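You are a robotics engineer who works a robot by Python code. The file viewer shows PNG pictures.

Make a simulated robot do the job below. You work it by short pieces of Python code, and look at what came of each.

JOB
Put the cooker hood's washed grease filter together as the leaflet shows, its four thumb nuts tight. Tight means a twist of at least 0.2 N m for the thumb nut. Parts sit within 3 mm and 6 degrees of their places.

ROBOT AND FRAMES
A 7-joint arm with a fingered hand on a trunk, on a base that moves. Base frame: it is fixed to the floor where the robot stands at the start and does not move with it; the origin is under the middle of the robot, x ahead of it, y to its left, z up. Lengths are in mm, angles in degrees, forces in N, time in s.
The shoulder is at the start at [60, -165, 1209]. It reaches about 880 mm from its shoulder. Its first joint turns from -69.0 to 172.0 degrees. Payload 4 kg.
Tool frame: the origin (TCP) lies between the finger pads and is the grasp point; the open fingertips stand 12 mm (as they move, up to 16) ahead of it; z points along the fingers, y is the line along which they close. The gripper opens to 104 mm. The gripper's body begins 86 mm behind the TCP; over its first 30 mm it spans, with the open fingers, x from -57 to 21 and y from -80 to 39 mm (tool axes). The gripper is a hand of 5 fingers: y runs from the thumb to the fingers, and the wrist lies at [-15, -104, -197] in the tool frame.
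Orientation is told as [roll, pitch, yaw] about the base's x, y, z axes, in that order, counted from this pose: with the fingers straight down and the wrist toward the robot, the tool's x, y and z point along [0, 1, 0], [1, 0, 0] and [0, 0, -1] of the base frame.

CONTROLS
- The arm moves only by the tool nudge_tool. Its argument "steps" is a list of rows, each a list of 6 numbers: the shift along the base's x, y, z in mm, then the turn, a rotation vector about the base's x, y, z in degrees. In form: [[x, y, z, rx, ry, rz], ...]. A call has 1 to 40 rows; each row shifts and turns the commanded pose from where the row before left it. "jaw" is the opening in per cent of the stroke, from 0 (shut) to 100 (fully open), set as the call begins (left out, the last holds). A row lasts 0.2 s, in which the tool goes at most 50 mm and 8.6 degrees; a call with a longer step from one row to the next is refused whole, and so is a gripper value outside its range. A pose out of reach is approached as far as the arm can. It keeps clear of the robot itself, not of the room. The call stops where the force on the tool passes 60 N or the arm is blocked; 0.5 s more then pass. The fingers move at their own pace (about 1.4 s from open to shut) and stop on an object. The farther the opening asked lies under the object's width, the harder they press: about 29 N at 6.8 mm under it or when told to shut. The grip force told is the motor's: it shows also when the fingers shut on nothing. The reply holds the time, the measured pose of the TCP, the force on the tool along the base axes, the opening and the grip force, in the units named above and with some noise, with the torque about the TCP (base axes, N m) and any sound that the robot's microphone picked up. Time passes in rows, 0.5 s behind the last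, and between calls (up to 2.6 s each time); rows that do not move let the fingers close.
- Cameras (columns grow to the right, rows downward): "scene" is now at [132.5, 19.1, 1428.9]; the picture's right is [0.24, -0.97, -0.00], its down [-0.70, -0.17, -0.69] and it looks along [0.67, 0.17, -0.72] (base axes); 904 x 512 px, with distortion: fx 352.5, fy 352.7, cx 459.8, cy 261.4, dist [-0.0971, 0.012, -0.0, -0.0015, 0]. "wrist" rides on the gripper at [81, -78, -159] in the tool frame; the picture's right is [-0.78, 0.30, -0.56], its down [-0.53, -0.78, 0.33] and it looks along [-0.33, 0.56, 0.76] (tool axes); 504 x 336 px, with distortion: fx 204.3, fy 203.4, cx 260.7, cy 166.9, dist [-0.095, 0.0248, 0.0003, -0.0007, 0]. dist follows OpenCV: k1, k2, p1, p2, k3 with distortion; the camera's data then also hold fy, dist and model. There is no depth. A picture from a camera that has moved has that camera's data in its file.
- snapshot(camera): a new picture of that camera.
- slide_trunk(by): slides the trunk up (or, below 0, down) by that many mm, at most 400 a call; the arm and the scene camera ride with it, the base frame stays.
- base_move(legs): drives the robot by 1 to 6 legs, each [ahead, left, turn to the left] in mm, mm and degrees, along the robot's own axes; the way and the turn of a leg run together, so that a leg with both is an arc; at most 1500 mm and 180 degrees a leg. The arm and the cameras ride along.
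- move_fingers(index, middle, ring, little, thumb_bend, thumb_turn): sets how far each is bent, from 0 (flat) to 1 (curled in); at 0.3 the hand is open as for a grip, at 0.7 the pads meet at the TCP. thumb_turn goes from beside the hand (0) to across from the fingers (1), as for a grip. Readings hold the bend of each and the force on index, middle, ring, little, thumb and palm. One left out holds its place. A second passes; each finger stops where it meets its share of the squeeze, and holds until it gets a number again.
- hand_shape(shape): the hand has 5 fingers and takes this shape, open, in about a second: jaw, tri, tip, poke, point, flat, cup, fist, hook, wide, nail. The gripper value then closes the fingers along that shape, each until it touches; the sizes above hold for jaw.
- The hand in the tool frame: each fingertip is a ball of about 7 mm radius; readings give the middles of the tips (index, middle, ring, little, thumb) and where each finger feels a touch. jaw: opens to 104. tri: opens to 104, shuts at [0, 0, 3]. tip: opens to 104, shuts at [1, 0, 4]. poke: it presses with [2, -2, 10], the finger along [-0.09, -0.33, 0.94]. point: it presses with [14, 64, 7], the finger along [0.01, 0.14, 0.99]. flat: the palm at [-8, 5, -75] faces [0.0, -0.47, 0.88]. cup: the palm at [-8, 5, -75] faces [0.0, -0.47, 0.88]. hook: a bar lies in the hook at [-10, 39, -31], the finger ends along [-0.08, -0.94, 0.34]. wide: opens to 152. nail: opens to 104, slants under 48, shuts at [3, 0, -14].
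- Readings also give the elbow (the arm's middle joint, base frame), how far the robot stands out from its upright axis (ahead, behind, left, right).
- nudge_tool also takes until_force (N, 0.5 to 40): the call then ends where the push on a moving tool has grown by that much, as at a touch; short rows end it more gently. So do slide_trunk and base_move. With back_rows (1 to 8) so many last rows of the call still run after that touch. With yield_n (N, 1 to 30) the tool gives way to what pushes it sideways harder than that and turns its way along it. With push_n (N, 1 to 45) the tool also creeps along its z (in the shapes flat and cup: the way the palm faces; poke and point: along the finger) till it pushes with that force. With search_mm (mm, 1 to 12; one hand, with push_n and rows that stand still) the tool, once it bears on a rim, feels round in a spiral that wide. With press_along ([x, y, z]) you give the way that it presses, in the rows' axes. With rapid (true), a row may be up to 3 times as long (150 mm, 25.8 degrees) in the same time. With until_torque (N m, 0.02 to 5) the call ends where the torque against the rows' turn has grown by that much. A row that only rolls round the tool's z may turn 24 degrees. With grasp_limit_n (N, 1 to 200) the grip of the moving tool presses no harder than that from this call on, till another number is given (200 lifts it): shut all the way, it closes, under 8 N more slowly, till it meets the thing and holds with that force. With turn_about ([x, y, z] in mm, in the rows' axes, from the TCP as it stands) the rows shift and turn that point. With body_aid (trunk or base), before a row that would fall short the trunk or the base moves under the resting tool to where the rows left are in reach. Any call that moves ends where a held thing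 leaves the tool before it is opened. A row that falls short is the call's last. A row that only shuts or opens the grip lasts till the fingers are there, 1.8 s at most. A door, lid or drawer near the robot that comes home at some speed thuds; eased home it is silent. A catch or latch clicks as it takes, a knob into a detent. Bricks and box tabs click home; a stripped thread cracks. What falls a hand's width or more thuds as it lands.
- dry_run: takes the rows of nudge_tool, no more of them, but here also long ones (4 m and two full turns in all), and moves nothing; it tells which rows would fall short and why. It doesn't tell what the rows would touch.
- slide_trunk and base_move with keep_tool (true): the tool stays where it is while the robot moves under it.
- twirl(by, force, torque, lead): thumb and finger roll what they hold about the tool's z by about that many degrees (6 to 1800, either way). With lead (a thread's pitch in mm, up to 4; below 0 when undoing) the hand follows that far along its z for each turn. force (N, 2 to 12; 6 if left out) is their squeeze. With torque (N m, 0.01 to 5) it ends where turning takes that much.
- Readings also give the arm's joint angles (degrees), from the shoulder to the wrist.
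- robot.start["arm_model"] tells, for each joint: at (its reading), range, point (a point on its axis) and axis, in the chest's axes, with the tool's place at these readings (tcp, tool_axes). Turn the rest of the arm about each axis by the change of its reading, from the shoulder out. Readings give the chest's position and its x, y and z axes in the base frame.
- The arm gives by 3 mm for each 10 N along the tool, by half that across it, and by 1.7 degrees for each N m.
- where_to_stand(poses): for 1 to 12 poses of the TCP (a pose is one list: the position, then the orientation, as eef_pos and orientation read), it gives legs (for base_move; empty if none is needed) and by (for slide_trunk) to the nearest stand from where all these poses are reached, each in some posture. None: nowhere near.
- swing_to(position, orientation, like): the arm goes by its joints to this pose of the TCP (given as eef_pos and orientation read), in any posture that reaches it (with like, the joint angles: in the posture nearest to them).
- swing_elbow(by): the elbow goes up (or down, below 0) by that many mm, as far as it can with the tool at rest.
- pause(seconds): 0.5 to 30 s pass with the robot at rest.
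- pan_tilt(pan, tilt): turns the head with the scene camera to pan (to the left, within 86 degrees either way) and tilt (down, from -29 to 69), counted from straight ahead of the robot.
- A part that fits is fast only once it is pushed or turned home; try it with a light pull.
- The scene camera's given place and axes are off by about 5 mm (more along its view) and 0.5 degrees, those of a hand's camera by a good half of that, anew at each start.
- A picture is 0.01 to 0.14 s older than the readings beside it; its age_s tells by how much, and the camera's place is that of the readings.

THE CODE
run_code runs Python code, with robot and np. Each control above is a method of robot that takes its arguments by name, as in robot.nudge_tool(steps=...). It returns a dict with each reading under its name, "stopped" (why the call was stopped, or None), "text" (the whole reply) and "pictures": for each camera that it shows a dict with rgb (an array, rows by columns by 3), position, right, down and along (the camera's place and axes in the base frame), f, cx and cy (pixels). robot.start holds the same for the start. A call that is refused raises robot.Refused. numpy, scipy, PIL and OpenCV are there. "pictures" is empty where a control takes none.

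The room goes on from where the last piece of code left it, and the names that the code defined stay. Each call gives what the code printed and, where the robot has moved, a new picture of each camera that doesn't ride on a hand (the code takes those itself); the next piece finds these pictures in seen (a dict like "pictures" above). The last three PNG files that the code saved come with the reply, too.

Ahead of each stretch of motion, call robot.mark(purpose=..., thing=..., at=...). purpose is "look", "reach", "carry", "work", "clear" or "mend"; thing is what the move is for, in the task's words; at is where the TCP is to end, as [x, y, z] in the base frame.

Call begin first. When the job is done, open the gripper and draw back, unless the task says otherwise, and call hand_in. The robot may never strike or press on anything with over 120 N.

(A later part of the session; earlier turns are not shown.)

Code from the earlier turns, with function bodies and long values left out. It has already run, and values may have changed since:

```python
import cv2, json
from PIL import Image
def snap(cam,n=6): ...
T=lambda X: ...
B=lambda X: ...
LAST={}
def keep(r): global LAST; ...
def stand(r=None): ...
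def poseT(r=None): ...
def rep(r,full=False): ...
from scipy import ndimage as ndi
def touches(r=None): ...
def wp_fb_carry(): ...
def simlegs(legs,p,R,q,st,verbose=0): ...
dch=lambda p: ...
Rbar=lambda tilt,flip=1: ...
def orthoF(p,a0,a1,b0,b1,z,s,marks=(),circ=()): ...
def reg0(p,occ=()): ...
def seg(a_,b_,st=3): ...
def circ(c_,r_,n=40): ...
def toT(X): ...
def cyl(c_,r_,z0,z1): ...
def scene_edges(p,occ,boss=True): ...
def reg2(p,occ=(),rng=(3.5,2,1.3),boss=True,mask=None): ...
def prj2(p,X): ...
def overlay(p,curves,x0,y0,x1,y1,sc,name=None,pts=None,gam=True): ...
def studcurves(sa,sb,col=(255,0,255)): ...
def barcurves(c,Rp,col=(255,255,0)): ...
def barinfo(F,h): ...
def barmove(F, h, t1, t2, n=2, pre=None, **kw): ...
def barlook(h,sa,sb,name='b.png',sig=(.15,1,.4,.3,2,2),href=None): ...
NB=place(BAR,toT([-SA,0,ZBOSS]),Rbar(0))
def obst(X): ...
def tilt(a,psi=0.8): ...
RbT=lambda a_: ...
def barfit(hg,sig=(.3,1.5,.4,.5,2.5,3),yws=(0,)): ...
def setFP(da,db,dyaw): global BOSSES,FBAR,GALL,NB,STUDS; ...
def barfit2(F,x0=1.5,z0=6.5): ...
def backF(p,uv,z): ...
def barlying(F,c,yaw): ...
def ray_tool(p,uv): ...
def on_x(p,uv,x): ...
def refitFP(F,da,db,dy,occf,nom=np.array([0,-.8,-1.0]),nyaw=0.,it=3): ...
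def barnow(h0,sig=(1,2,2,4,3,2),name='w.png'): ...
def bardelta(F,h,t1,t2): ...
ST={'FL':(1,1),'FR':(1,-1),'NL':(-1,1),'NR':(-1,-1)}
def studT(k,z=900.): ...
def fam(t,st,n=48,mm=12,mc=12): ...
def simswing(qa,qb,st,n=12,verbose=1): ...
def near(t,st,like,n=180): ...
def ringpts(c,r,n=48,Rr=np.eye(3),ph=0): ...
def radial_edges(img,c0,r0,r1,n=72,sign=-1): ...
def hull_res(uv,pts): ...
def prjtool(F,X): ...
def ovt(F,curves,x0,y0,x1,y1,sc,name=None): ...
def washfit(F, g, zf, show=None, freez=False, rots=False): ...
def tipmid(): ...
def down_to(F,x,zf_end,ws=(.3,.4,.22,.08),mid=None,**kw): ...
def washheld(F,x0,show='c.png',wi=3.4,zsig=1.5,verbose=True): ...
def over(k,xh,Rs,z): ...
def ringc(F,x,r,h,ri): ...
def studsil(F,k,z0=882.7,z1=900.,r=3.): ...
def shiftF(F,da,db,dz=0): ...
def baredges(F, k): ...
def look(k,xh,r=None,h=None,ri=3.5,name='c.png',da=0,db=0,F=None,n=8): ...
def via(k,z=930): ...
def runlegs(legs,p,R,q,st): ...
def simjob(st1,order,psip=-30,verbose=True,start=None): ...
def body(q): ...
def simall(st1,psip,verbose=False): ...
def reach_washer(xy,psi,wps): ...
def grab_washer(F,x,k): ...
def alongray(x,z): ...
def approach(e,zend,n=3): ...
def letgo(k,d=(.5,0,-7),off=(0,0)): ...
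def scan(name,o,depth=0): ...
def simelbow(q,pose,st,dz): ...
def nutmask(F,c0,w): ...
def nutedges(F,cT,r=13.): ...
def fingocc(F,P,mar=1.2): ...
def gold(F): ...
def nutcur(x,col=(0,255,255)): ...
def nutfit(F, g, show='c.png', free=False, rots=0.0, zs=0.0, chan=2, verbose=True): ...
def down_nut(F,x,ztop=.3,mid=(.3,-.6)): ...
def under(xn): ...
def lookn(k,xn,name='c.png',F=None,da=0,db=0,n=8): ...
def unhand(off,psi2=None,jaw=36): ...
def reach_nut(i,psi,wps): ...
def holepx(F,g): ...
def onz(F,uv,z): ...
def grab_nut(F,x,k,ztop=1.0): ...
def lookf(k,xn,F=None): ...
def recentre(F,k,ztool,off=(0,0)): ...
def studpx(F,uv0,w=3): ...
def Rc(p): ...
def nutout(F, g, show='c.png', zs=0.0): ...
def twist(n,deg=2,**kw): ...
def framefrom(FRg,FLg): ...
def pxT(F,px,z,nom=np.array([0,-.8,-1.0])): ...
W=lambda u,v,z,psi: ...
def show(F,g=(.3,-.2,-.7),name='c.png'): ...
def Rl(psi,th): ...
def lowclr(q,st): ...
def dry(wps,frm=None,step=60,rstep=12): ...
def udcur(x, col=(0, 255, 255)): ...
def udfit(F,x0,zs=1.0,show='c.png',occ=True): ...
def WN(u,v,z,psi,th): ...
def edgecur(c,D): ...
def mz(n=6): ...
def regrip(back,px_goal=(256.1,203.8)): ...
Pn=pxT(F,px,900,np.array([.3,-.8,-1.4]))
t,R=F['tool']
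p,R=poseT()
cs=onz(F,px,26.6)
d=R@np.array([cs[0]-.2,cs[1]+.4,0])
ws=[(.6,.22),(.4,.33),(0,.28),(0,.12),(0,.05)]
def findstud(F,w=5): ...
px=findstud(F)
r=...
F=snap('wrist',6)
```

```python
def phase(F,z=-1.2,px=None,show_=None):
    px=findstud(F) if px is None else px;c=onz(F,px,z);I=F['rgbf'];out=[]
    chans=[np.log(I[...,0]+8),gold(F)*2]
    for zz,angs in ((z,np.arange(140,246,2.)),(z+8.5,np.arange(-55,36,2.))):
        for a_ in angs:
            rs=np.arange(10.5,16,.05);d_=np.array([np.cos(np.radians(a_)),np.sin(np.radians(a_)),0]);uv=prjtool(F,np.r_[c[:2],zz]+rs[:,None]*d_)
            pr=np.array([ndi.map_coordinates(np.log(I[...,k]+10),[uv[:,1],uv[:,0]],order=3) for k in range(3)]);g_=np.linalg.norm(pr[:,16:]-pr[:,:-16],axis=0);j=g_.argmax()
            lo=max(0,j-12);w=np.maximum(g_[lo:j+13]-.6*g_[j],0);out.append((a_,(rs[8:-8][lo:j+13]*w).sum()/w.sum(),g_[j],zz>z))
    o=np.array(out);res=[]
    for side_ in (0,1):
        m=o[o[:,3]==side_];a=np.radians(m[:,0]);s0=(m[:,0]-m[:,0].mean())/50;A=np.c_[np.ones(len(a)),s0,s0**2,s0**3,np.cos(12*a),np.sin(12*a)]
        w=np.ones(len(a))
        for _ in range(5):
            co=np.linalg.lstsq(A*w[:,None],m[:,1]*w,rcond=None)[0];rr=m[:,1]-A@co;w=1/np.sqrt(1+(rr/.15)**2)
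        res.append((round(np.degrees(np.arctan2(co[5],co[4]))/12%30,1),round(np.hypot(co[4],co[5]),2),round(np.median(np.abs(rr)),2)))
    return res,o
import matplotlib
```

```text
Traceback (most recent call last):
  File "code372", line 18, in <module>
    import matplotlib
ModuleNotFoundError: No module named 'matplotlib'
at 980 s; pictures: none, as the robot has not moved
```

```python
FA=snap('wrist',16)
for nm in ('FA','F0','F1','F2','F0n','F1n'):
    try: print(nm,phase(globals()[nm])[0])
    except Exception as e_: print(nm,e_)
res,o=phase(FA);im=np.full((400,1500,3),255,np.uint8)
for a_,r_,g_,s_ in o: cv2.circle(im,(int((a_+60)*4.7),int(400-(r_-11.5)*130)),3,(255,0,0) if s_ else (0,0,255),-1)
for a_ in range(-60,250,30): cv2.putText(im,str(a_),(int((a_+60)*4.7),390),0,.5,(0,0,0));cv2.line(im,(int((a_+60)*4.7),0),(int((a_+60)*4.7),400),(200,200,200))
Image.fromarray(im).save('c.png')
```

```text
FA [(np.float64(6.0), np.float64(0.08), np.float64(0.12)), (np.float64(7.6), np.float64(0.24), np.float64(0.06))]
F0 [(np.float64(7.1), np.float64(0.5), np.float64(0.21)), (np.float64(29.9), np.float64(0.12), np.float64(0.14))]
F1 [(np.float64(25.4), np.float64(0.08), np.float64(0.08)), (np.float64(23.9), np.float64(0.43), np.float64(0.22))]
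F2 [(np.float64(23.3), np.float64(0.18), np.float64(0.05)), (np.float64(4.5), np.float64(0.1), np.float64(0.14))]
F0n [(np.float64(9.9), np.float64(0.32), np.float64(0.19)), (np.float64(18.9), np.float64(0.21), np.float64(0.06))]
F1n [(np.float64(22.6), np.float64(0.14), np.float64(0.17)), (np.float64(9.8), np.float64(0.09), np.float64(0.04))]
at 980 s; pictures: c.png
```

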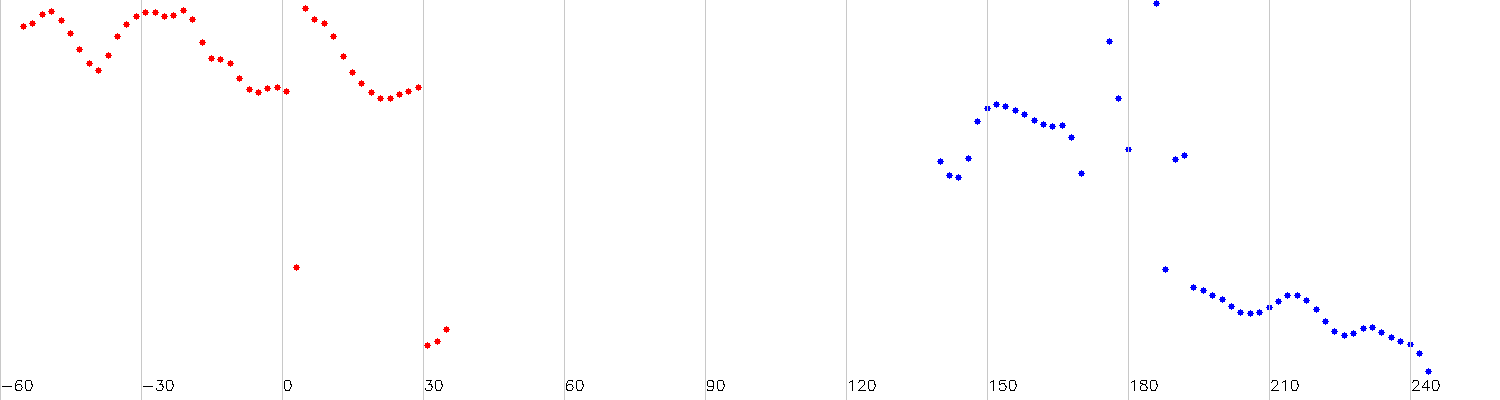

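```python
r=twist(6,deg=2.5,until_torque=.15);m2=mz(3)
FB=snap('wrist',16)
def big(F):
    I=F['rgbf'][185:223,234:274];I=(I-I.min())/(np.percentile(I,97)-I.min());return (np.clip(cv2.resize(I,None,fx=19,fy=19,interpolation=cv2.INTER_LANCZOS4),0,1)**.8*255).astype(np.uint8)
Image.fromarray(np.hstack([big(FA),big(FB)])).save('c.png');print(phase(FB)[0])
```

```text
t981.5 P[876.4, -306.1, 900.7] psi-49.6 z[0.0, 0.002, -1.0] F[-4.3, 0.8, 0.5] M[-0.04, -0.06, 0.17] gap17.9 gf21.1 ff[19.6, 0.0, 0.0, 0.0, 23.3, 0.1]
   q[59, 81, -99, 83, -129, 67, -53] E[638, -425, 1304] st[169.9, -231.1, 53.8, 1342.7] clr[79.0, 23.0, 84.0]
   touch: [[3.0, 11.3, 4.1], -, -, -, [-0.5, -14.1, 1.9]] / joints allow a turn about the tool's z of: [90.0, -70.0]
   tips[[4.3, 13.9, 3.7], [-7.9, -2.3, -59.0], [-25.0, -3.8, -65.1], [-36.3, -4.9, -70.8], [-2.3, -17.5, 2.2]] bend[0.64, 1.0, 1.0, 1.0, 0.62, 1.0]
Mz [0.2, 0.21, 0.22] 0.21 F [-5.5 -1.2 -0.1]
[(np.float64(30.0), np.float64(0.34), np.float64(0.14)), (np.float64(19.8), np.float64(0.18), np.float64(0.07))]
at 983 s; pictures: scene, c.png
```

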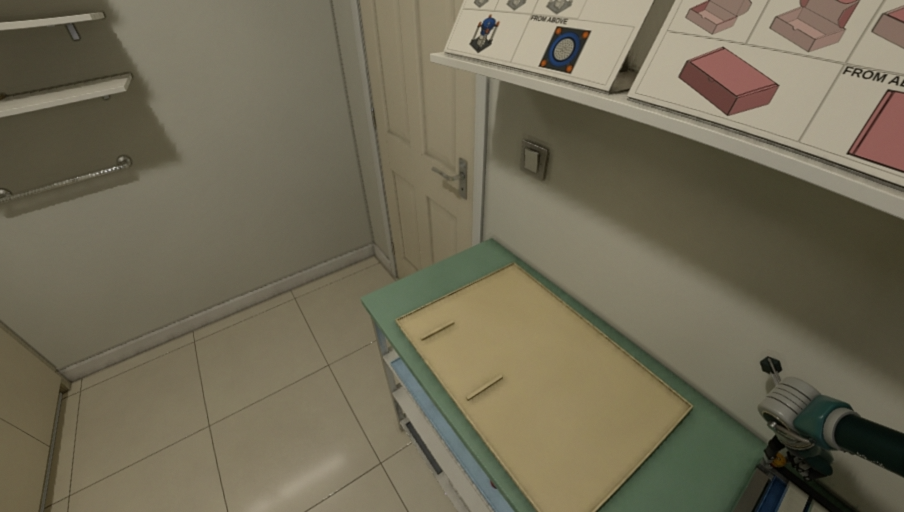

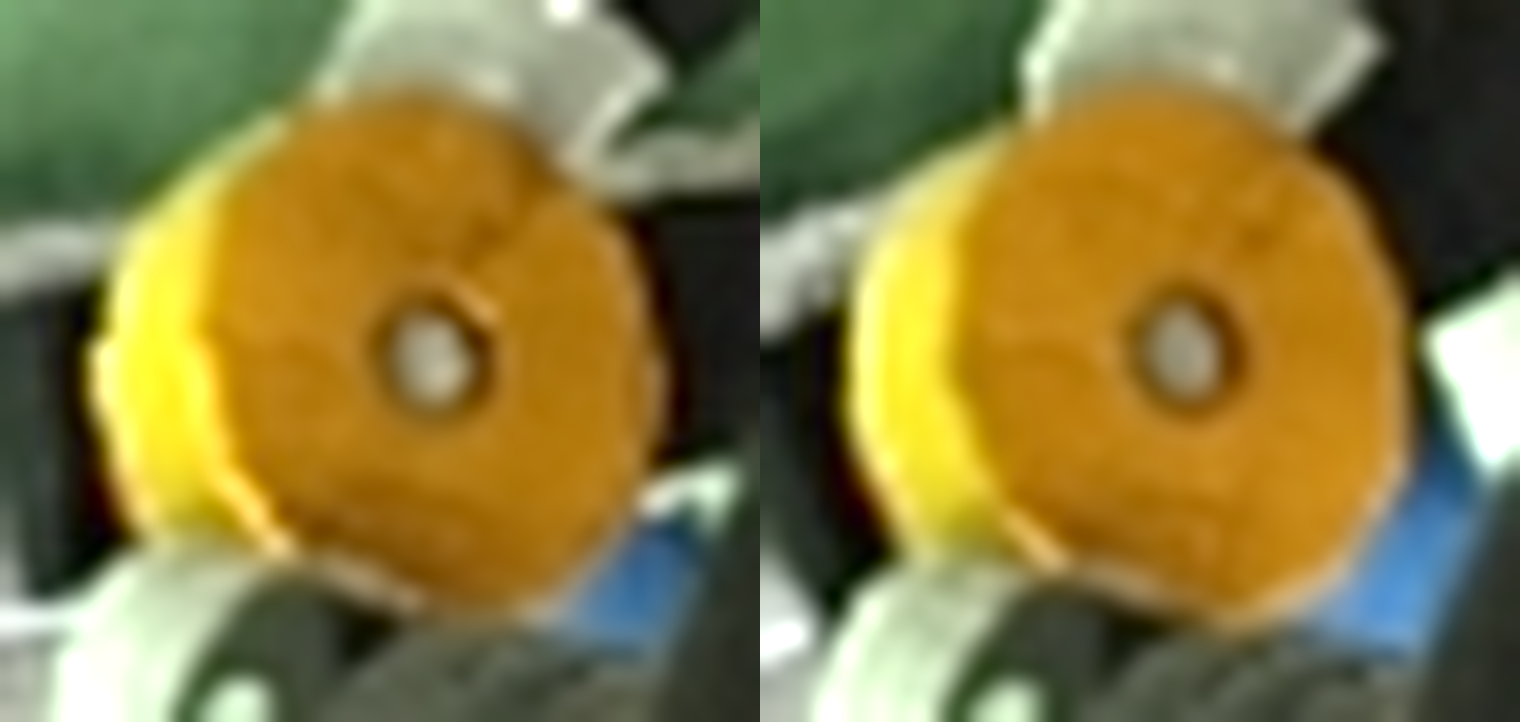

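```python
for i in range(5):
    r_=keep(robot.pause(seconds=.5));ft=r_['fingertips'];print(r_['t'],r_['ft_torque'][2],T(r_['contact_force']).round(1),ft[0],ft[4],touches()[0],touches()[4],r_['finger forces'])
FC=snap('wrist',16);Image.fromarray(np.hstack([big(FB),big(FC)])).save('c.png')
```

```text
983.6 0.2 [-5.9 -1.5 -0.4] [4.3, 13.9, 3.7] [1.3, -19.1, 3.7] [3.0, 11.7, 3.8] [2.4, -13.9, 2.9] [18.8, 0.0, 0.0, 0.1, 23.0, 0.0]
984.1 0.24 [-5.3 -0.9  0. ] [4.3, 13.9, 3.7] [1.3, -19.1, 3.7] [3.4, 11.0, 3.9] [2.5, -14.4, 3.2] [18.8, 0.0, 0.0, 0.0, 22.9, 0.0]
984.6 0.21 [-5.9 -0.2 -0.4] [4.3, 13.9, 3.7] [1.3, -19.1, 3.7] [3.9, 10.8, 4.3] [2.4, -14.1, 2.6] [18.9, 0.0, 0.0, 0.0, 23.0, 0.0]
985.1 0.22 [-5.2 -1.8  0.3] [4.3, 13.9, 3.7] [1.3, -19.1, 3.7] [2.2, 11.5, 4.1] [1.7, -13.6, 3.8] [18.8, 0.0, 0.1, 0.0, 23.0, 0.1]
985.6 0.23 [-5.8 -1.2  1.2] [4.3, 13.9, 3.7] [1.3, -19.1, 3.7] [3.7, 11.5, 4.0] [1.9, -14.1, 3.3] [18.7, 0.0, 0.0, 0.0, 23.0, 0.0]
at 986 s; pictures: scene, c.png
```

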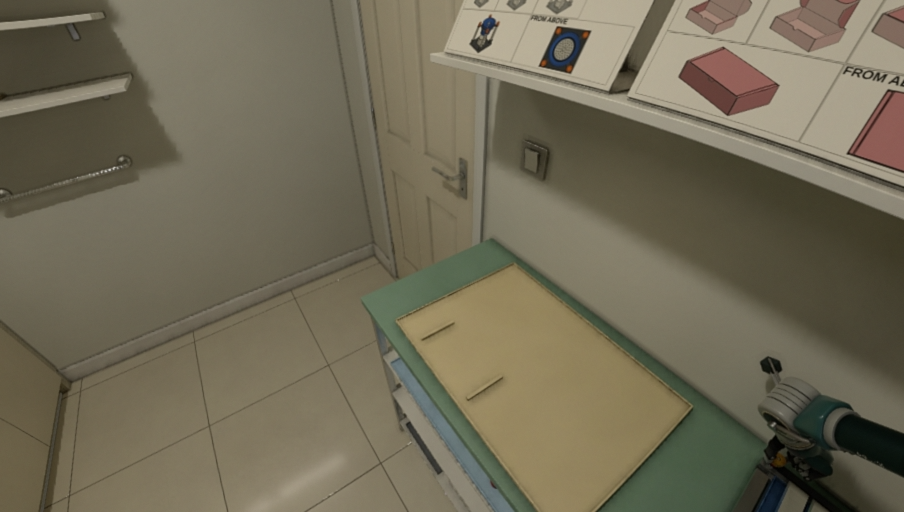

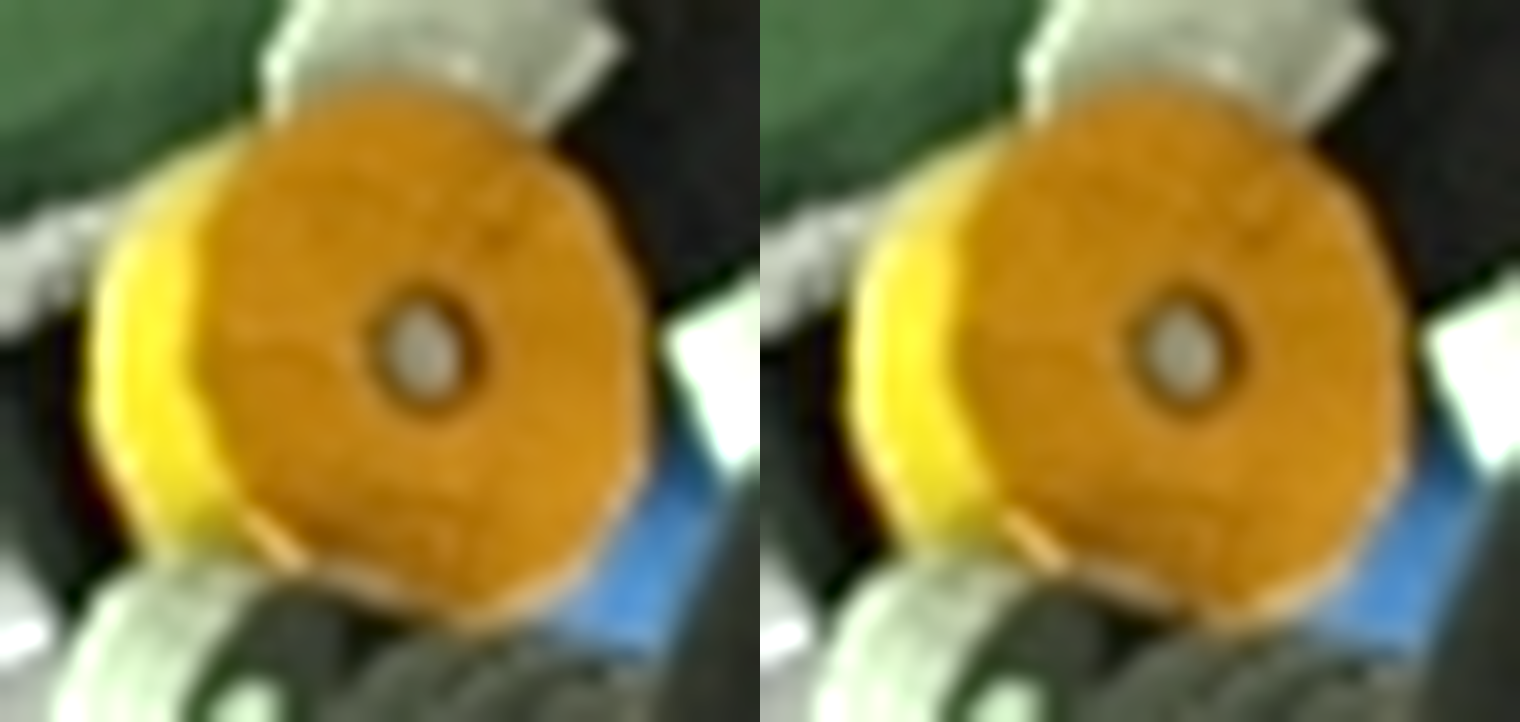

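```python
p,R=poseT();d=R@np.array([.7,0,0])
r=rep(robot.nudge_tool(steps=[np.r_[B(d),0,0,-1.5].tolist()]*2+[[0,0,0,0,0,-2]]*3,until_torque=.1),True);m3=mz(4)
FD=snap('wrist',16);Image.fromarray(np.hstack([big(FC),big(FD)])).save('c.png');print(LAST['fingertips'],touches())
```

```text
t986.9 P[875.5, -306.7, 900.2] psi-58.6 z[-0.002, 0.001, -1.0] F[-6.7, -1.5, 0.6] M[-0.03, 0.0, 0.2] gap17.8 gf20.5 ff[19.3, 0.0, 0.1, 0.0, 22.5, 0.0]
   q[61, 78, -101, 79, -124, 71, -49] E[644, -416, 1301] st[169.5, -231.0, 53.8, 1347.1] clr[86.0, 6.0, 83.0]
   touch: [[2.8, 9.9, 4.5], -, -, -, [2.9, -14.6, 2.6]] / joints allow a turn about the tool's z of: [80.0, -80.0]
   tips[[4.3, 13.9, 3.7], [-7.9, -2.3, -59.0], [-25.0, -3.8, -65.1], [-36.3, -4.9, -70.8], [2.1, -18.9, 3.0]] bend[0.64, 1.0, 1.0, 1.0, 0.61, 1.0]
Mz [0.22, 0.21, 0.2, 0.23] 0.215 F [-5.9 -1.6 -0.2]
[[4.3, 13.9, 3.7], [-7.9, -2.3, -59.0], [-25.0, -3.8, -65.1], [-36.3, -4.9, -70.8], [2.1, -18.9, 3.0]] [[3.5, 10.6, 4.2], None, None, None, [2.8, -13.7, 3.2]]
at 989 s; pictures: scene, c.png
```

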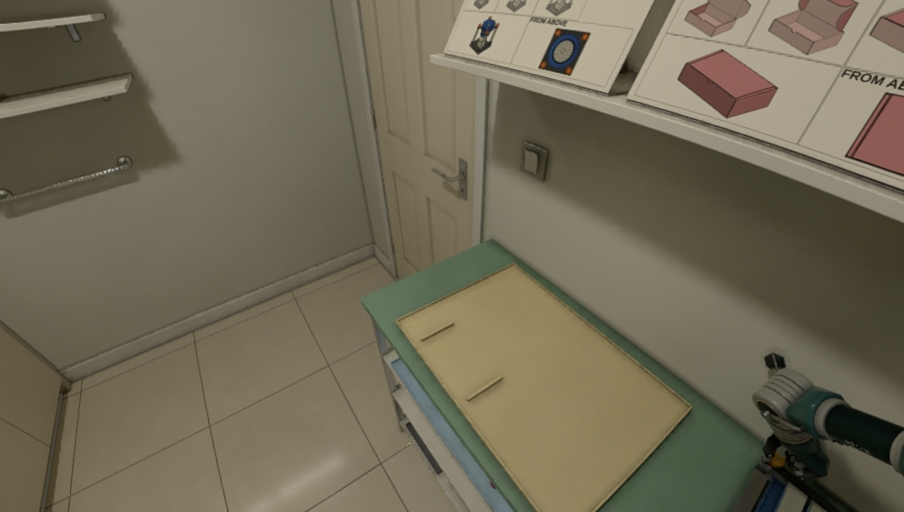

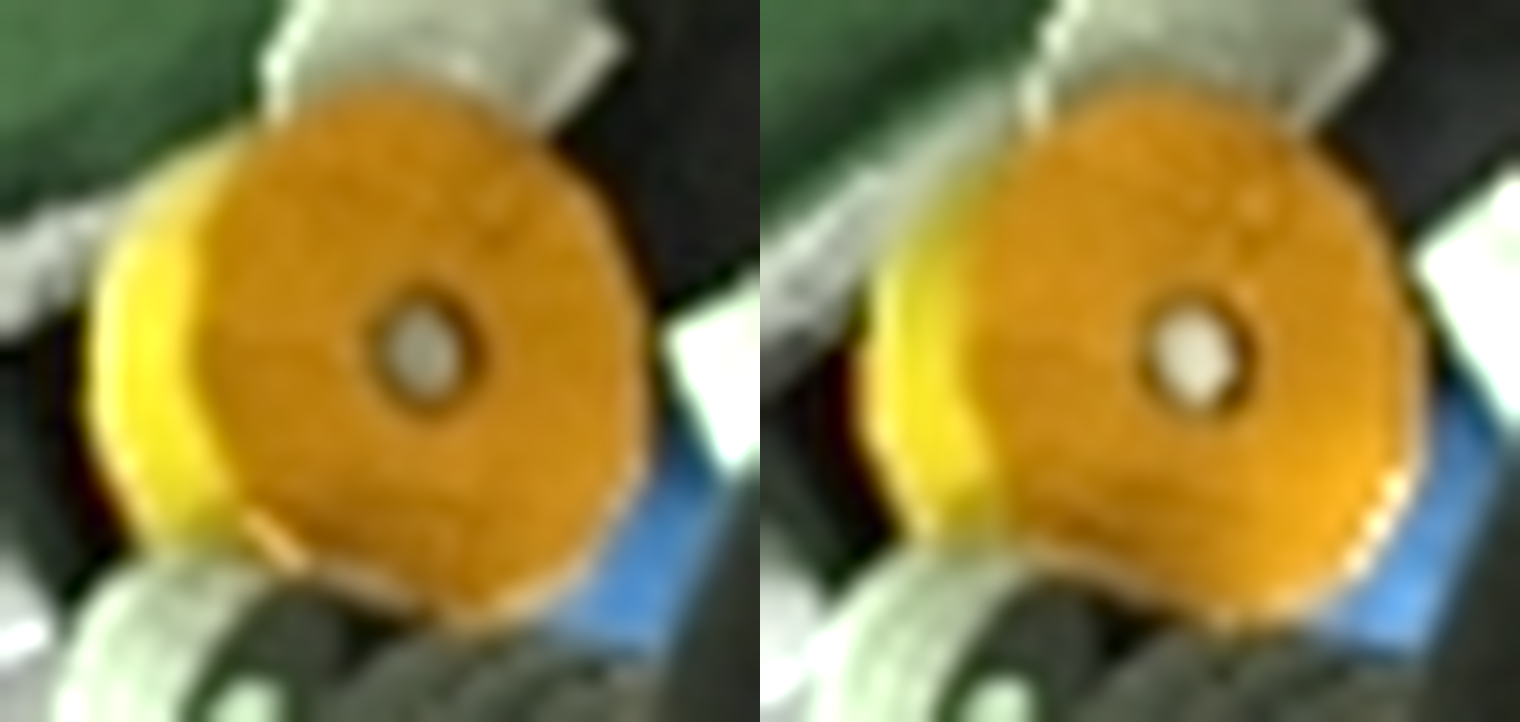

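```python
rep(robot.nudge_tool(steps=[[0]*6,[0,0,0,0,0,2.5],[0,0,0,0,0,3]],jaw=35))
p,R=poseT();d=np.array([-1.2,-.3,-.3])
rows=[np.r_[B(d/2),0,0,v_].tolist() for v_ in (4,8)]+[[0,0,0,0,0,v_] for v_ in (8.4,8.4,8.4,7,4,2,0)]
rep(robot.nudge_tool(steps=rows),True)
F=snap('wrist',12);px=findstud(F);F['off']=np.zeros(3);reg2(F,NB+FBAR);print(px,onz(F,px,F['tool'][0][2]-900.2));show(F);FE=F
```

```text
t991.6 P[877.8, -305.7, 900.7] psi-53.5 z[0.002, -0.0, -1.0] F[0.0, 0.1, 0.3] M[0.02, -0.01, 0.02] gap35.8 gf0.1 ff[0.0, 0.0, 0.0, 0.0, 0.0, 0.0]
   q[61, 80, -101, 81, -127, 69, -51] E[642, -419, 1306] st[170.5, -231.0, 53.8, 1346.0] clr[84.0, 13.0, 82.0]
   joints allow a turn about the tool's z of: [80.0, -80.0]
t993.9 P[876.6, -306.2, 900.5] psi-3.3 z[0.0, 0.005, -1.0] F[0.1, -0.1, 0.4] M[0.01, 0.02, 0.0] gap35.8 gf0.1 ff[0.0, 0.0, 0.0, 0.0, 0.0, 0.0]
   q[55, 91, -103, 89, -148, 34, -77] E[617, -472, 1331] st[170.3, -231.5, 53.8, 1346.0] clr[65.0, 14.0, 75.0]
   joints allow a turn about the tool's z of: [130.0, -30.0]
   tips[[-0.4, 24.8, 5.0], [-7.7, -3.9, -46.5], [-24.4, -6.6, -54.4], [-35.4, -8.8, -61.5], [-0.4, -27.2, 3.2]] bend[0.55, 0.93, 0.95, 0.96, 0.56, 1.0]
reg2 [ 0.02 -0.63 -1.64  0.01  0.01  0.08] 102 0.28 tool in frame [ 98.95 148.11 898.02]
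[255.35 203.35] [ 1.52002868 -0.83471403 -2.17790852]
at 994 s; pictures: scene, c.png
```

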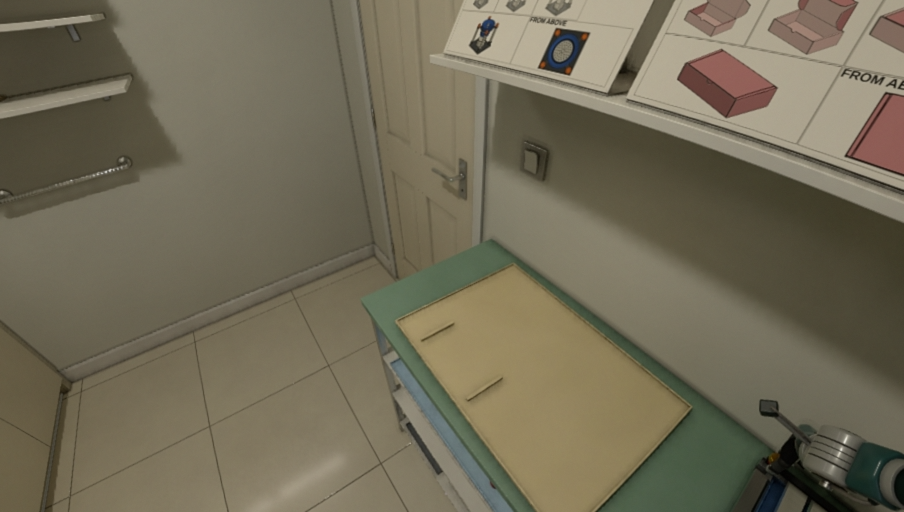

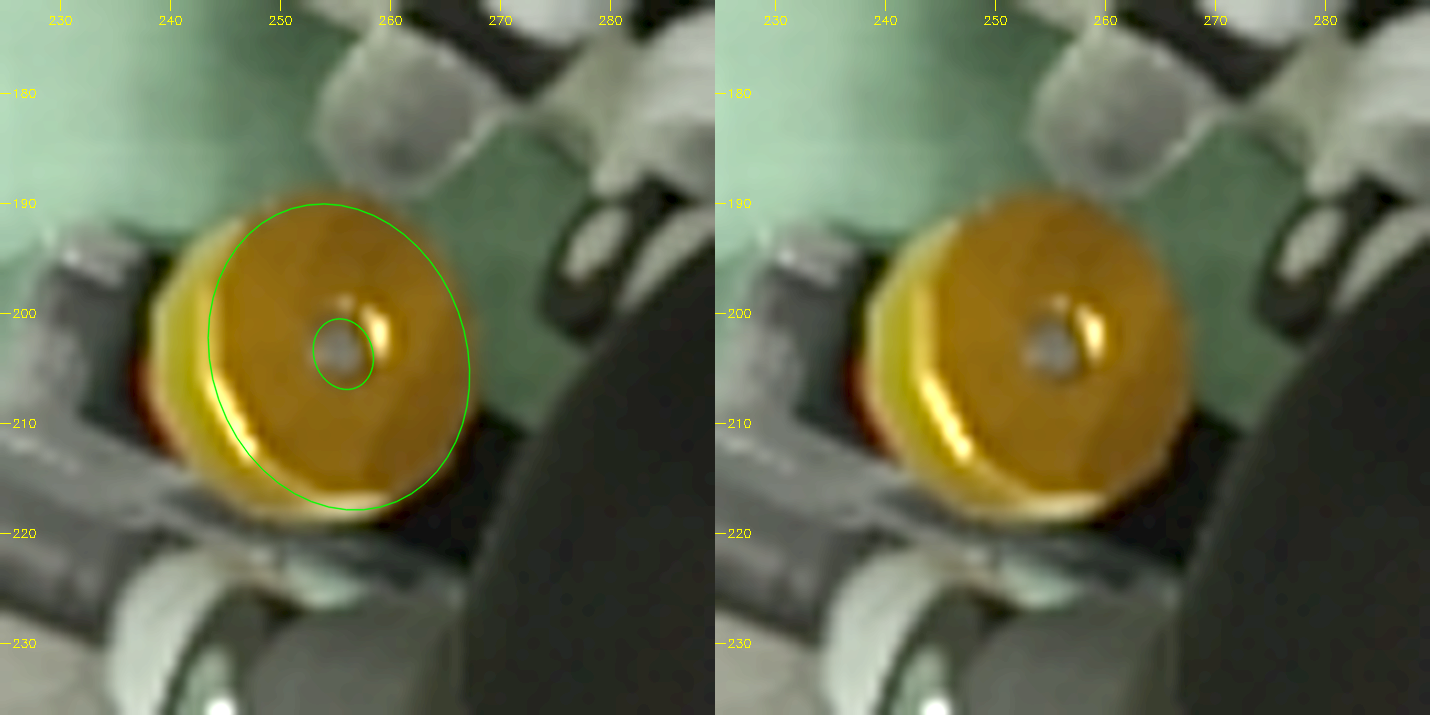

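```python
p,R=poseT();d=R@np.array([.8,0,-.3])
r=rep(robot.nudge_tool(steps=[np.r_[B(d),0,0,0].tolist()]+[[0]*6]*3,jaw=0,grasp_limit_n=22),True)
if np.linalg.norm(r['contact_force'][:2])<3:
    r=twist(11,deg=2.7,until_torque=.3);m1=mz(3)
FF=snap('wrist',12);Image.fromarray(np.hstack([big(FE),big(FF)])).save('c.png');print(LAST['fingertips'],touches())
```

```text
t995.9 P[876.9, -305.1, 899.4] psi-3.5 z[0.002, 0.005, -1.0] F[0.2, -0.7, 0.4] M[-0.01, -0.05, -0.07] gap17.5 gf21.7 ff[20.4, 0.0, 0.1, 0.0, 20.6, 0.0]
   q[56, 91, -103, 89, -148, 35, -77] E[617, -472, 1331] st[171.9, -232.8, 53.8, 1346.6] clr[67.0, 12.0, 74.0]
   mean force: [0.7, -1.72, -0.07] / touch: [[2.4, 11.1, 4.7], -, -, -, [-0.1, -14.3, 2.8]] / joints allow a turn about the tool's z of: [130.0, -30.0]
   tips[[1.9, 14.5, 3.9], [-7.6, -3.0, -57.9], [-24.6, -5.5, -63.6], [-36.1, -7.0, -68.9], [0.8, -18.4, 3.8]] bend[0.64, 1.0, 1.0, 1.0, 0.61, 1.0]
t999.6 P[876.9, -305.4, 899.1] psi-32.6 z[0.002, 0.003, -1.0] F[-1.4, -1.4, 0.3] M[0.02, 0.03, 0.26] gap16.5 gf22.3 ff[22.5, 0.0, 0.0, 0.0, 23.0, 0.1]
   q[56, 85, -99, 87, -137, 57, -61] E[631, -447, 1316] st[170.5, -230.6, 53.8, 1347.2] clr[74.0, 17.0, 78.0]
   touch: [[0.1, 11.0, 3.8], -, -, -, [-0.8, -14.7, 2.8]] / joints allow a turn about the tool's z of: [100.0, -60.0]
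   tips[[0.1, 14.5, 4.1], [-8.1, -2.5, -59.0], [-24.1, -3.7, -65.0], [-36.8, -5.8, -70.8], [-1.8, -18.8, 2.5]] bend[0.64, 1.0, 1.0, 1.0, 0.62, 1.0]
Mz [0.24, 0.27, 0.28] 0.263 F [-0.8 -0.1 -0.1]
[[0.1, 14.5, 4.1], [-8.1, -2.5, -59.0], [-24.1, -3.7, -65.0], [-36.8, -5.8, -70.8], [-1.8, -18.8, 2.5]] [[-0.5, 10.3, 4.0], None, None, None, [-0.6, -15.1, 3.4]]
at 1001 s; pictures: scene, c.png
```

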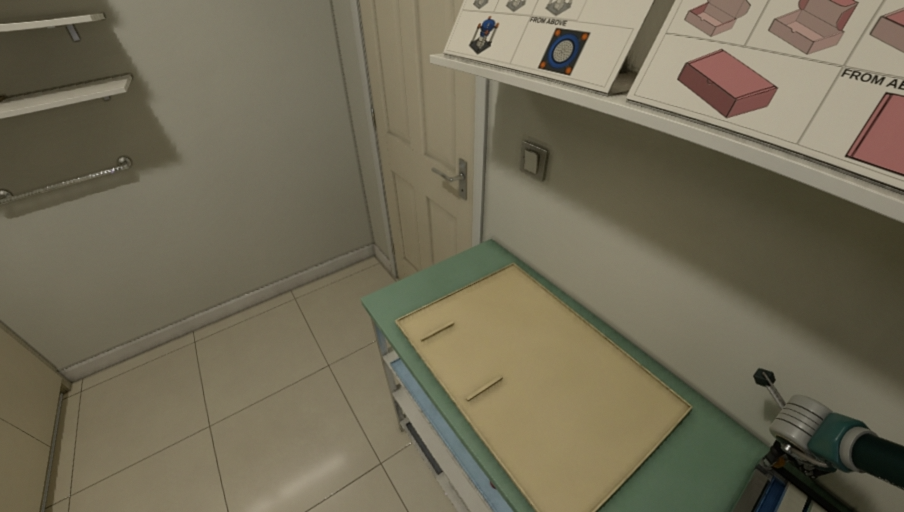

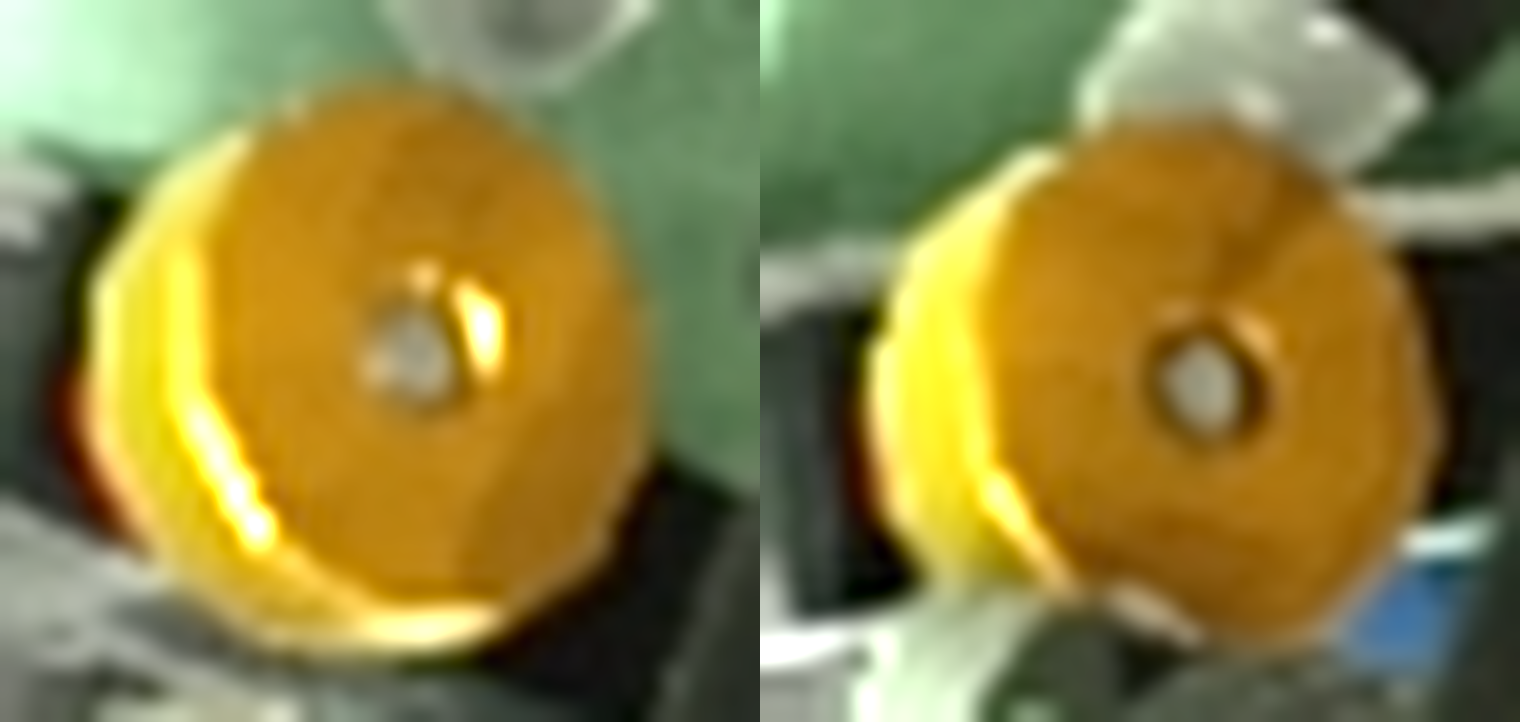

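```python
r=twist(10,deg=2.2,until_torque=.07);m2=mz(3)
FG=snap('wrist',12);Image.fromarray(np.hstack([big(FF),big(FG)])).save('c.png');print(LAST['fingertips'],touches())
```

```text
t1003.6 P[877.3, -304.8, 899.7] psi-54.6 z[-0.001, -0.001, -1.0] F[-1.7, -1.5, 0.9] M[-0.02, -0.03, 0.29] gap16.2 gf21.9 ff[22.8, 0.0, 0.0, 0.1, 22.9, 0.0]
   q[60, 79, -100, 80, -126, 69, -51] E[640, -415, 1304] st[171.0, -232.0, 53.8, 1349.3] clr[86.0, 11.0, 80.0]
   touch: [[1.0, 10.3, 4.2], -, -, -, [2.0, -14.2, 3.1]] / joints allow a turn about the tool's z of: [80.0, -80.0]
   tips[[1.2, 14.9, 4.0], [-8.1, -2.5, -59.0], [-24.1, -3.7, -65.0], [-36.8, -5.8, -70.8], [0.3, -18.4, 3.0]] bend[0.64, 1.0, 1.0, 1.0, 0.62, 1.0]
Mz [0.25, 0.26, 0.27] 0.26 F [-2.4 -2.1  0.4]
[[1.2, 14.9, 4.0], [-8.1, -2.5, -59.0], [-24.1, -3.7, -65.0], [-36.8, -5.8, -70.8], [0.3, -18.4, 3.0]] [[0.4, 11.0, 4.7], None, None, None, [0.5, -14.0, 2.3]]
at 1005 s; pictures: scene, c.png
```

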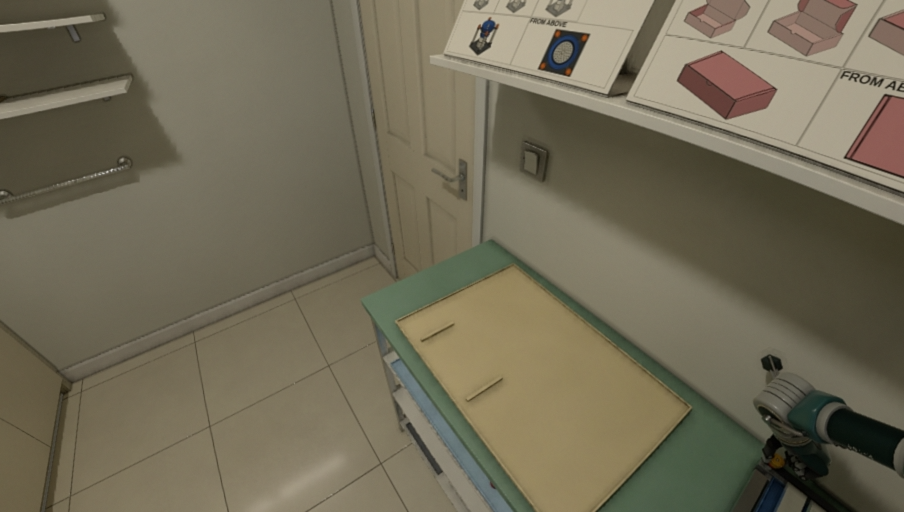

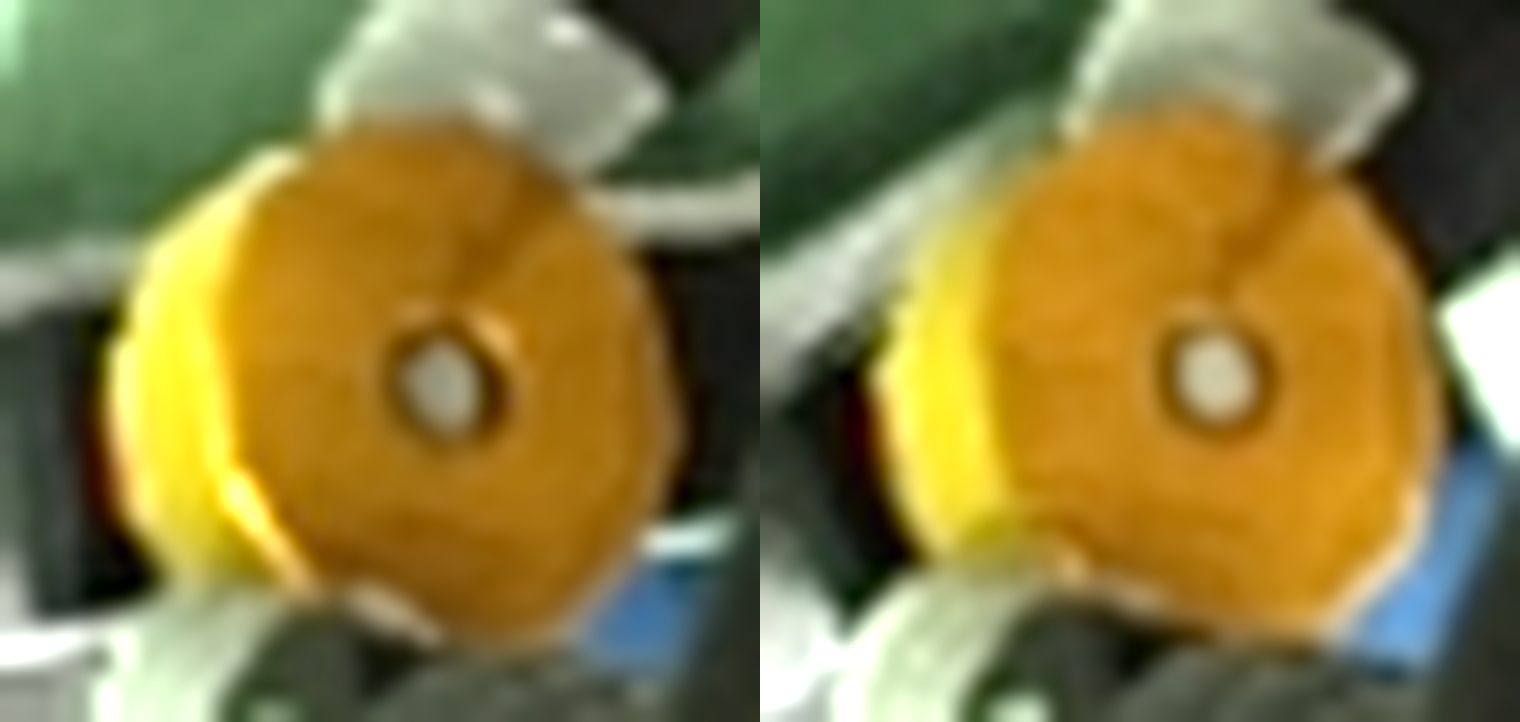

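```python
rep(robot.nudge_tool(steps=[[0]*6,[0,0,0,0,0,2.5],[0,0,0,0,0,3]],jaw=35))
rows=[[0,0,0,0,0,v_] for v_ in (4,8,8.4,8.4,8.4,5,2,0)]
rep(robot.nudge_tool(steps=rows))
F=snap('wrist',12);px=findstud(F);F['off']=np.zeros(3);reg2(F,NB+FBAR);zt=F['tool'][0][2]-900.2;cs=onz(F,px,zt);print(px,cs);show(F);FE=F
p,R=poseT();dd=np.array([cs[0]-.6,cs[1]+.9,cs[2]+1.7]);print(dd)
if np.linalg.norm(dd)<3:
    r=rep(robot.nudge_tool(steps=[np.r_[B(R@(dd*.8)),0,0,0].tolist()]+[[0]*6]*3,jaw=0,grasp_limit_n=22),True)
    if np.linalg.norm(r['contact_force'][:2])<3:
        r=twist(11,deg=2.6,until_torque=.33);m1=mz(3)
        FF=snap('wrist',12);Image.fromarray(np.hstack([big(FE),big(FF)])).save('c.png');print(LAST['fingertips'],touches())
```

```text
t1006.9 P[877.0, -305.1, 900.5] psi-49.6 z[0.0, 0.0, -1.0] F[0.1, -0.9, 0.1] M[-0.01, -0.01, -0.01] gap35.8 gf0.1 ff[0.0, 0.1, 0.0, 0.0, 0.0, 0.0]
   q[60, 81, -100, 82, -129, 67, -53] E[640, -425, 1308] st[172.4, -230.9, 53.8, 1347.5] clr[82.0, 20.0, 80.0]
   joints allow a turn about the tool's z of: [90.0, -70.0]
t1008.7 P[877.0, -305.6, 900.7] psi-5.3 z[-0.005, 0.0, -1.0] F[0.8, -1.2, 0.0] M[0.01, -0.03, -0.03] gap35.8 gf0.1 ff[0.1, 0.0, 0.0, 0.0, 0.1, 0.0]
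   q[55, 90, -102, 89, -147, 36, -76] E[616, -472, 1333] st[172.3, -231.3, 53.8, 1347.5] clr[68.0, 12.0, 73.0]
   joints allow a turn about the tool's z of: [130.0, -30.0]
reg2 [-0.01  0.36 -1.15  0.    0.01  0.05] 102 0.28 tool in frame [100.84 149.13 899.43]
[255.55 204.15] [ 0.36184406 -0.74058808 -0.77477522]
[-0.23815594  0.15941192  0.92522478]
t1010.7 P[876.6, -306.3, 900.4] psi-5.6 z[-0.003, 0.0, -1.0] F[-0.7, -0.6, 0.5] M[-0.01, 0.0, -0.04] gap18.5 gf22.5 ff[19.9, 0.1, 0.1, 0.0, 20.7, 0.0]
   q[55, 90, -102, 89, -147, 36, -76] E[614, -470, 1334] st[170.4, -232.8, 53.8, 1348.4] clr[67.0, 14.0, 74.0]
   mean force: [-0.55, -0.75, -0.07] / touch: [[1.7, 10.9, 4.3], -, -, -, [1.1, -14.0, 2.2]] / joints allow a turn about the tool's z of: [130.0, -30.0]
   tips[[1.5, 14.7, 3.9], [-8.9, -3.5, -56.7], [-25.3, -6.2, -65.3], [-37.1, -7.0, -68.9], [-0.2, -18.6, 2.7]] bend[0.64, 1.0, 1.0, 1.0, 0.61, 1.0]
t1014.5 P[875.6, -307.3, 898.8] psi-33.7 z[0.0, 0.004, -1.0] F[-1.3, -2.6, 2.0] M[0.04, -0.01, 0.29] gap17.3 gf22.1 ff[21.7, 0.1, 0.0, 0.1, 22.6, 0.0]
   q[55, 85, -98, 86, -137, 57, -61] E[628, -443, 1317] st[169.9, -232.9, 53.7, 1348.3] clr[73.0, 19.0, 78.0]
   touch: [[0.9, 12.2, 4.7], -, -, -, [2.8, -14.0, 2.8]] / joints allow a turn about the tool's z of: [100.0, -60.0]
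   tips[[1.5, 14.7, 3.9], [-9.5, -1.9, -58.9], [-25.2, -4.0, -65.9], [-37.2, -6.4, -70.2], [2.4, -19.5, 3.3]] bend[0.63, 1.0, 1.0, 1.0, 0.61, 1.0]
Mz [0.29, 0.34, 0.27] 0.3 F [-2.2 -3.2  2. ]
[[0.9, 14.9, 3.5], [-9.5, -1.9, -58.9], [-25.2, -4.0, -65.9], [-37.2, -6.4, -70.2], [2.4, -19.5, 3.3]] [[-0.8, 11.7, 4.2], None, None, None, [3.1, -13.8, 3.5]]
at 1016 s; pictures: scene, c.png
```

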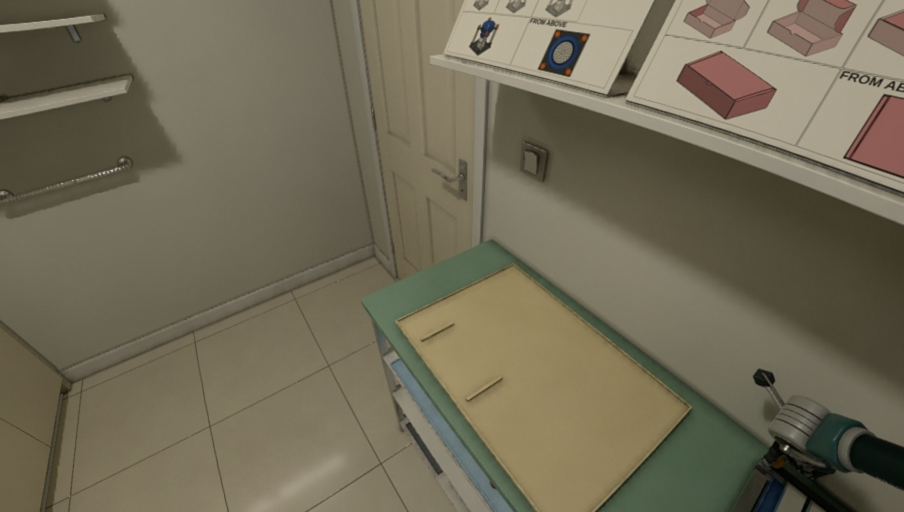

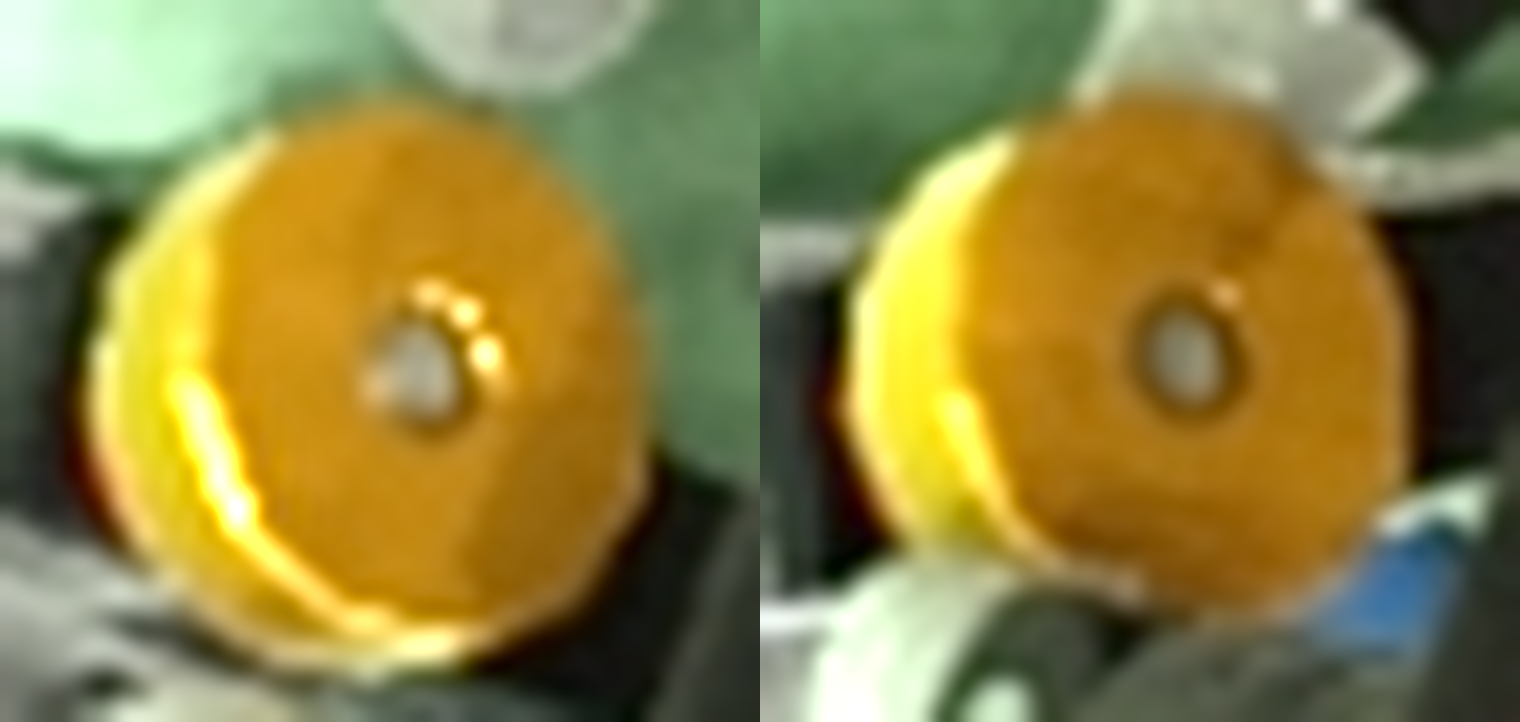

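```python
q=np.array(LAST['joint angles']);p,R=poseT();st=stand()
l1=[W(*(p+[0,0,22]),-30),W(850,-330,945,-40),W(775,-400,948,-95)]
p1,R1,q1,o=runlegs([l1],p,R,q,st);print(o)
for dv in (0,-50,-80):
    st2=(st[0],st[1]+dv,st[2],st[3]);pp=p1+[0,dv,0]
    legs=[[W(735,-540,945,-122),W(*studT('NR',930),-125)],[W(*studT('NR',900),-125)],[W(*studT('NR',900),-165)],[W(*studT('NR',900),-200)],[W(*studT('NR',925),-195),W(735,-540,955,-150),W(770,-400,960,-105)]]
    print(dv);print(*['     '+str(x_) for x_ in runlegs(legs,pp,R1,q1,st2)[3]],sep='\n')
```

```text
[([58, 94, -97, 95, -109, 84, -23], [75.0, 19.0, 71.0, 27.0], True, 5, 57)]
0
     ([52, 108, -116, 86, -89, 63, -23], [23.0, 49.0, 73.0, 31.0], True, 5, 63)
     ([52, 103, -121, 82, -86, 59, -23], [14.0, 98.0, 90.0, 26.0], True, 5, 59)
     ([56, 97, -131, 63, -48, 69, -19], [12.0, 55.0, 83.0, 16.0], True, 7, 59)
     ([48, 87, -146, 46, -1, 78, -16], [7.0, 11.0, 82.0, 1.0], True, 11, 69)
     ([61, 94, -97, 93, -103, 88, -18], [16.0, 14.0, 72.0, 5.0], True, 17, 77)
-50
     ([52, 107, -111, 92, -91, 68, -16], [23.0, 50.0, 73.0, 31.0], True, 4, 68)
     ([52, 102, -116, 88, -90, 63, -15], [14.0, 98.0, 86.0, 31.0], True, 5, 63)
     ([55, 98, -122, 70, -56, 70, -8], [12.0, 55.0, 82.0, 25.0], True, 6, 64)
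     ([54, 94, -133, 58, -22, 73, -2], [7.0, 11.0, 81.0, 14.0], True, 7, 70)
     ([61, 88, -94, 92, -102, 93, -14], [16.0, 14.0, 70.0, 19.0], True, 10, 74)
-80
     ([53, 106, -109, 94, -92, 71, -12], [23.0, 50.0, 73.0, 31.0], True, 4, 71)
     ([52, 101, -113, 91, -91, 66, -11], [14.0, 98.0, 83.0, 34.0], True, 5, 66)
     ([54, 98, -118, 74, -59, 71, -3], [12.0, 55.0, 80.0, 29.0], True, 6, 67)
     ([54, 96, -126, 64, -28, 72, 5], [7.0, 11.0, 80.0, 21.0], True, 7, 71)
     ([62, 85, -94, 92, -102, 95, -11], [16.0, 14.0, 70.0, 20.0], True, 9, 73)
at 1016 s; pictures: none, as the robot has not moved
```

```python
print(poseT() if True else None)
```

```text
(array([ 876.02434833, -306.85043772,  898.7       ]), array([[ 0.55339325,  0.83291997,  0.00047798],
       [ 0.83291279, -0.55339071,  0.00387328],
       [ 0.00349065, -0.00174533, -0.99999238]]))
at 1016 s; pictures: none, as the robot has not moved
```

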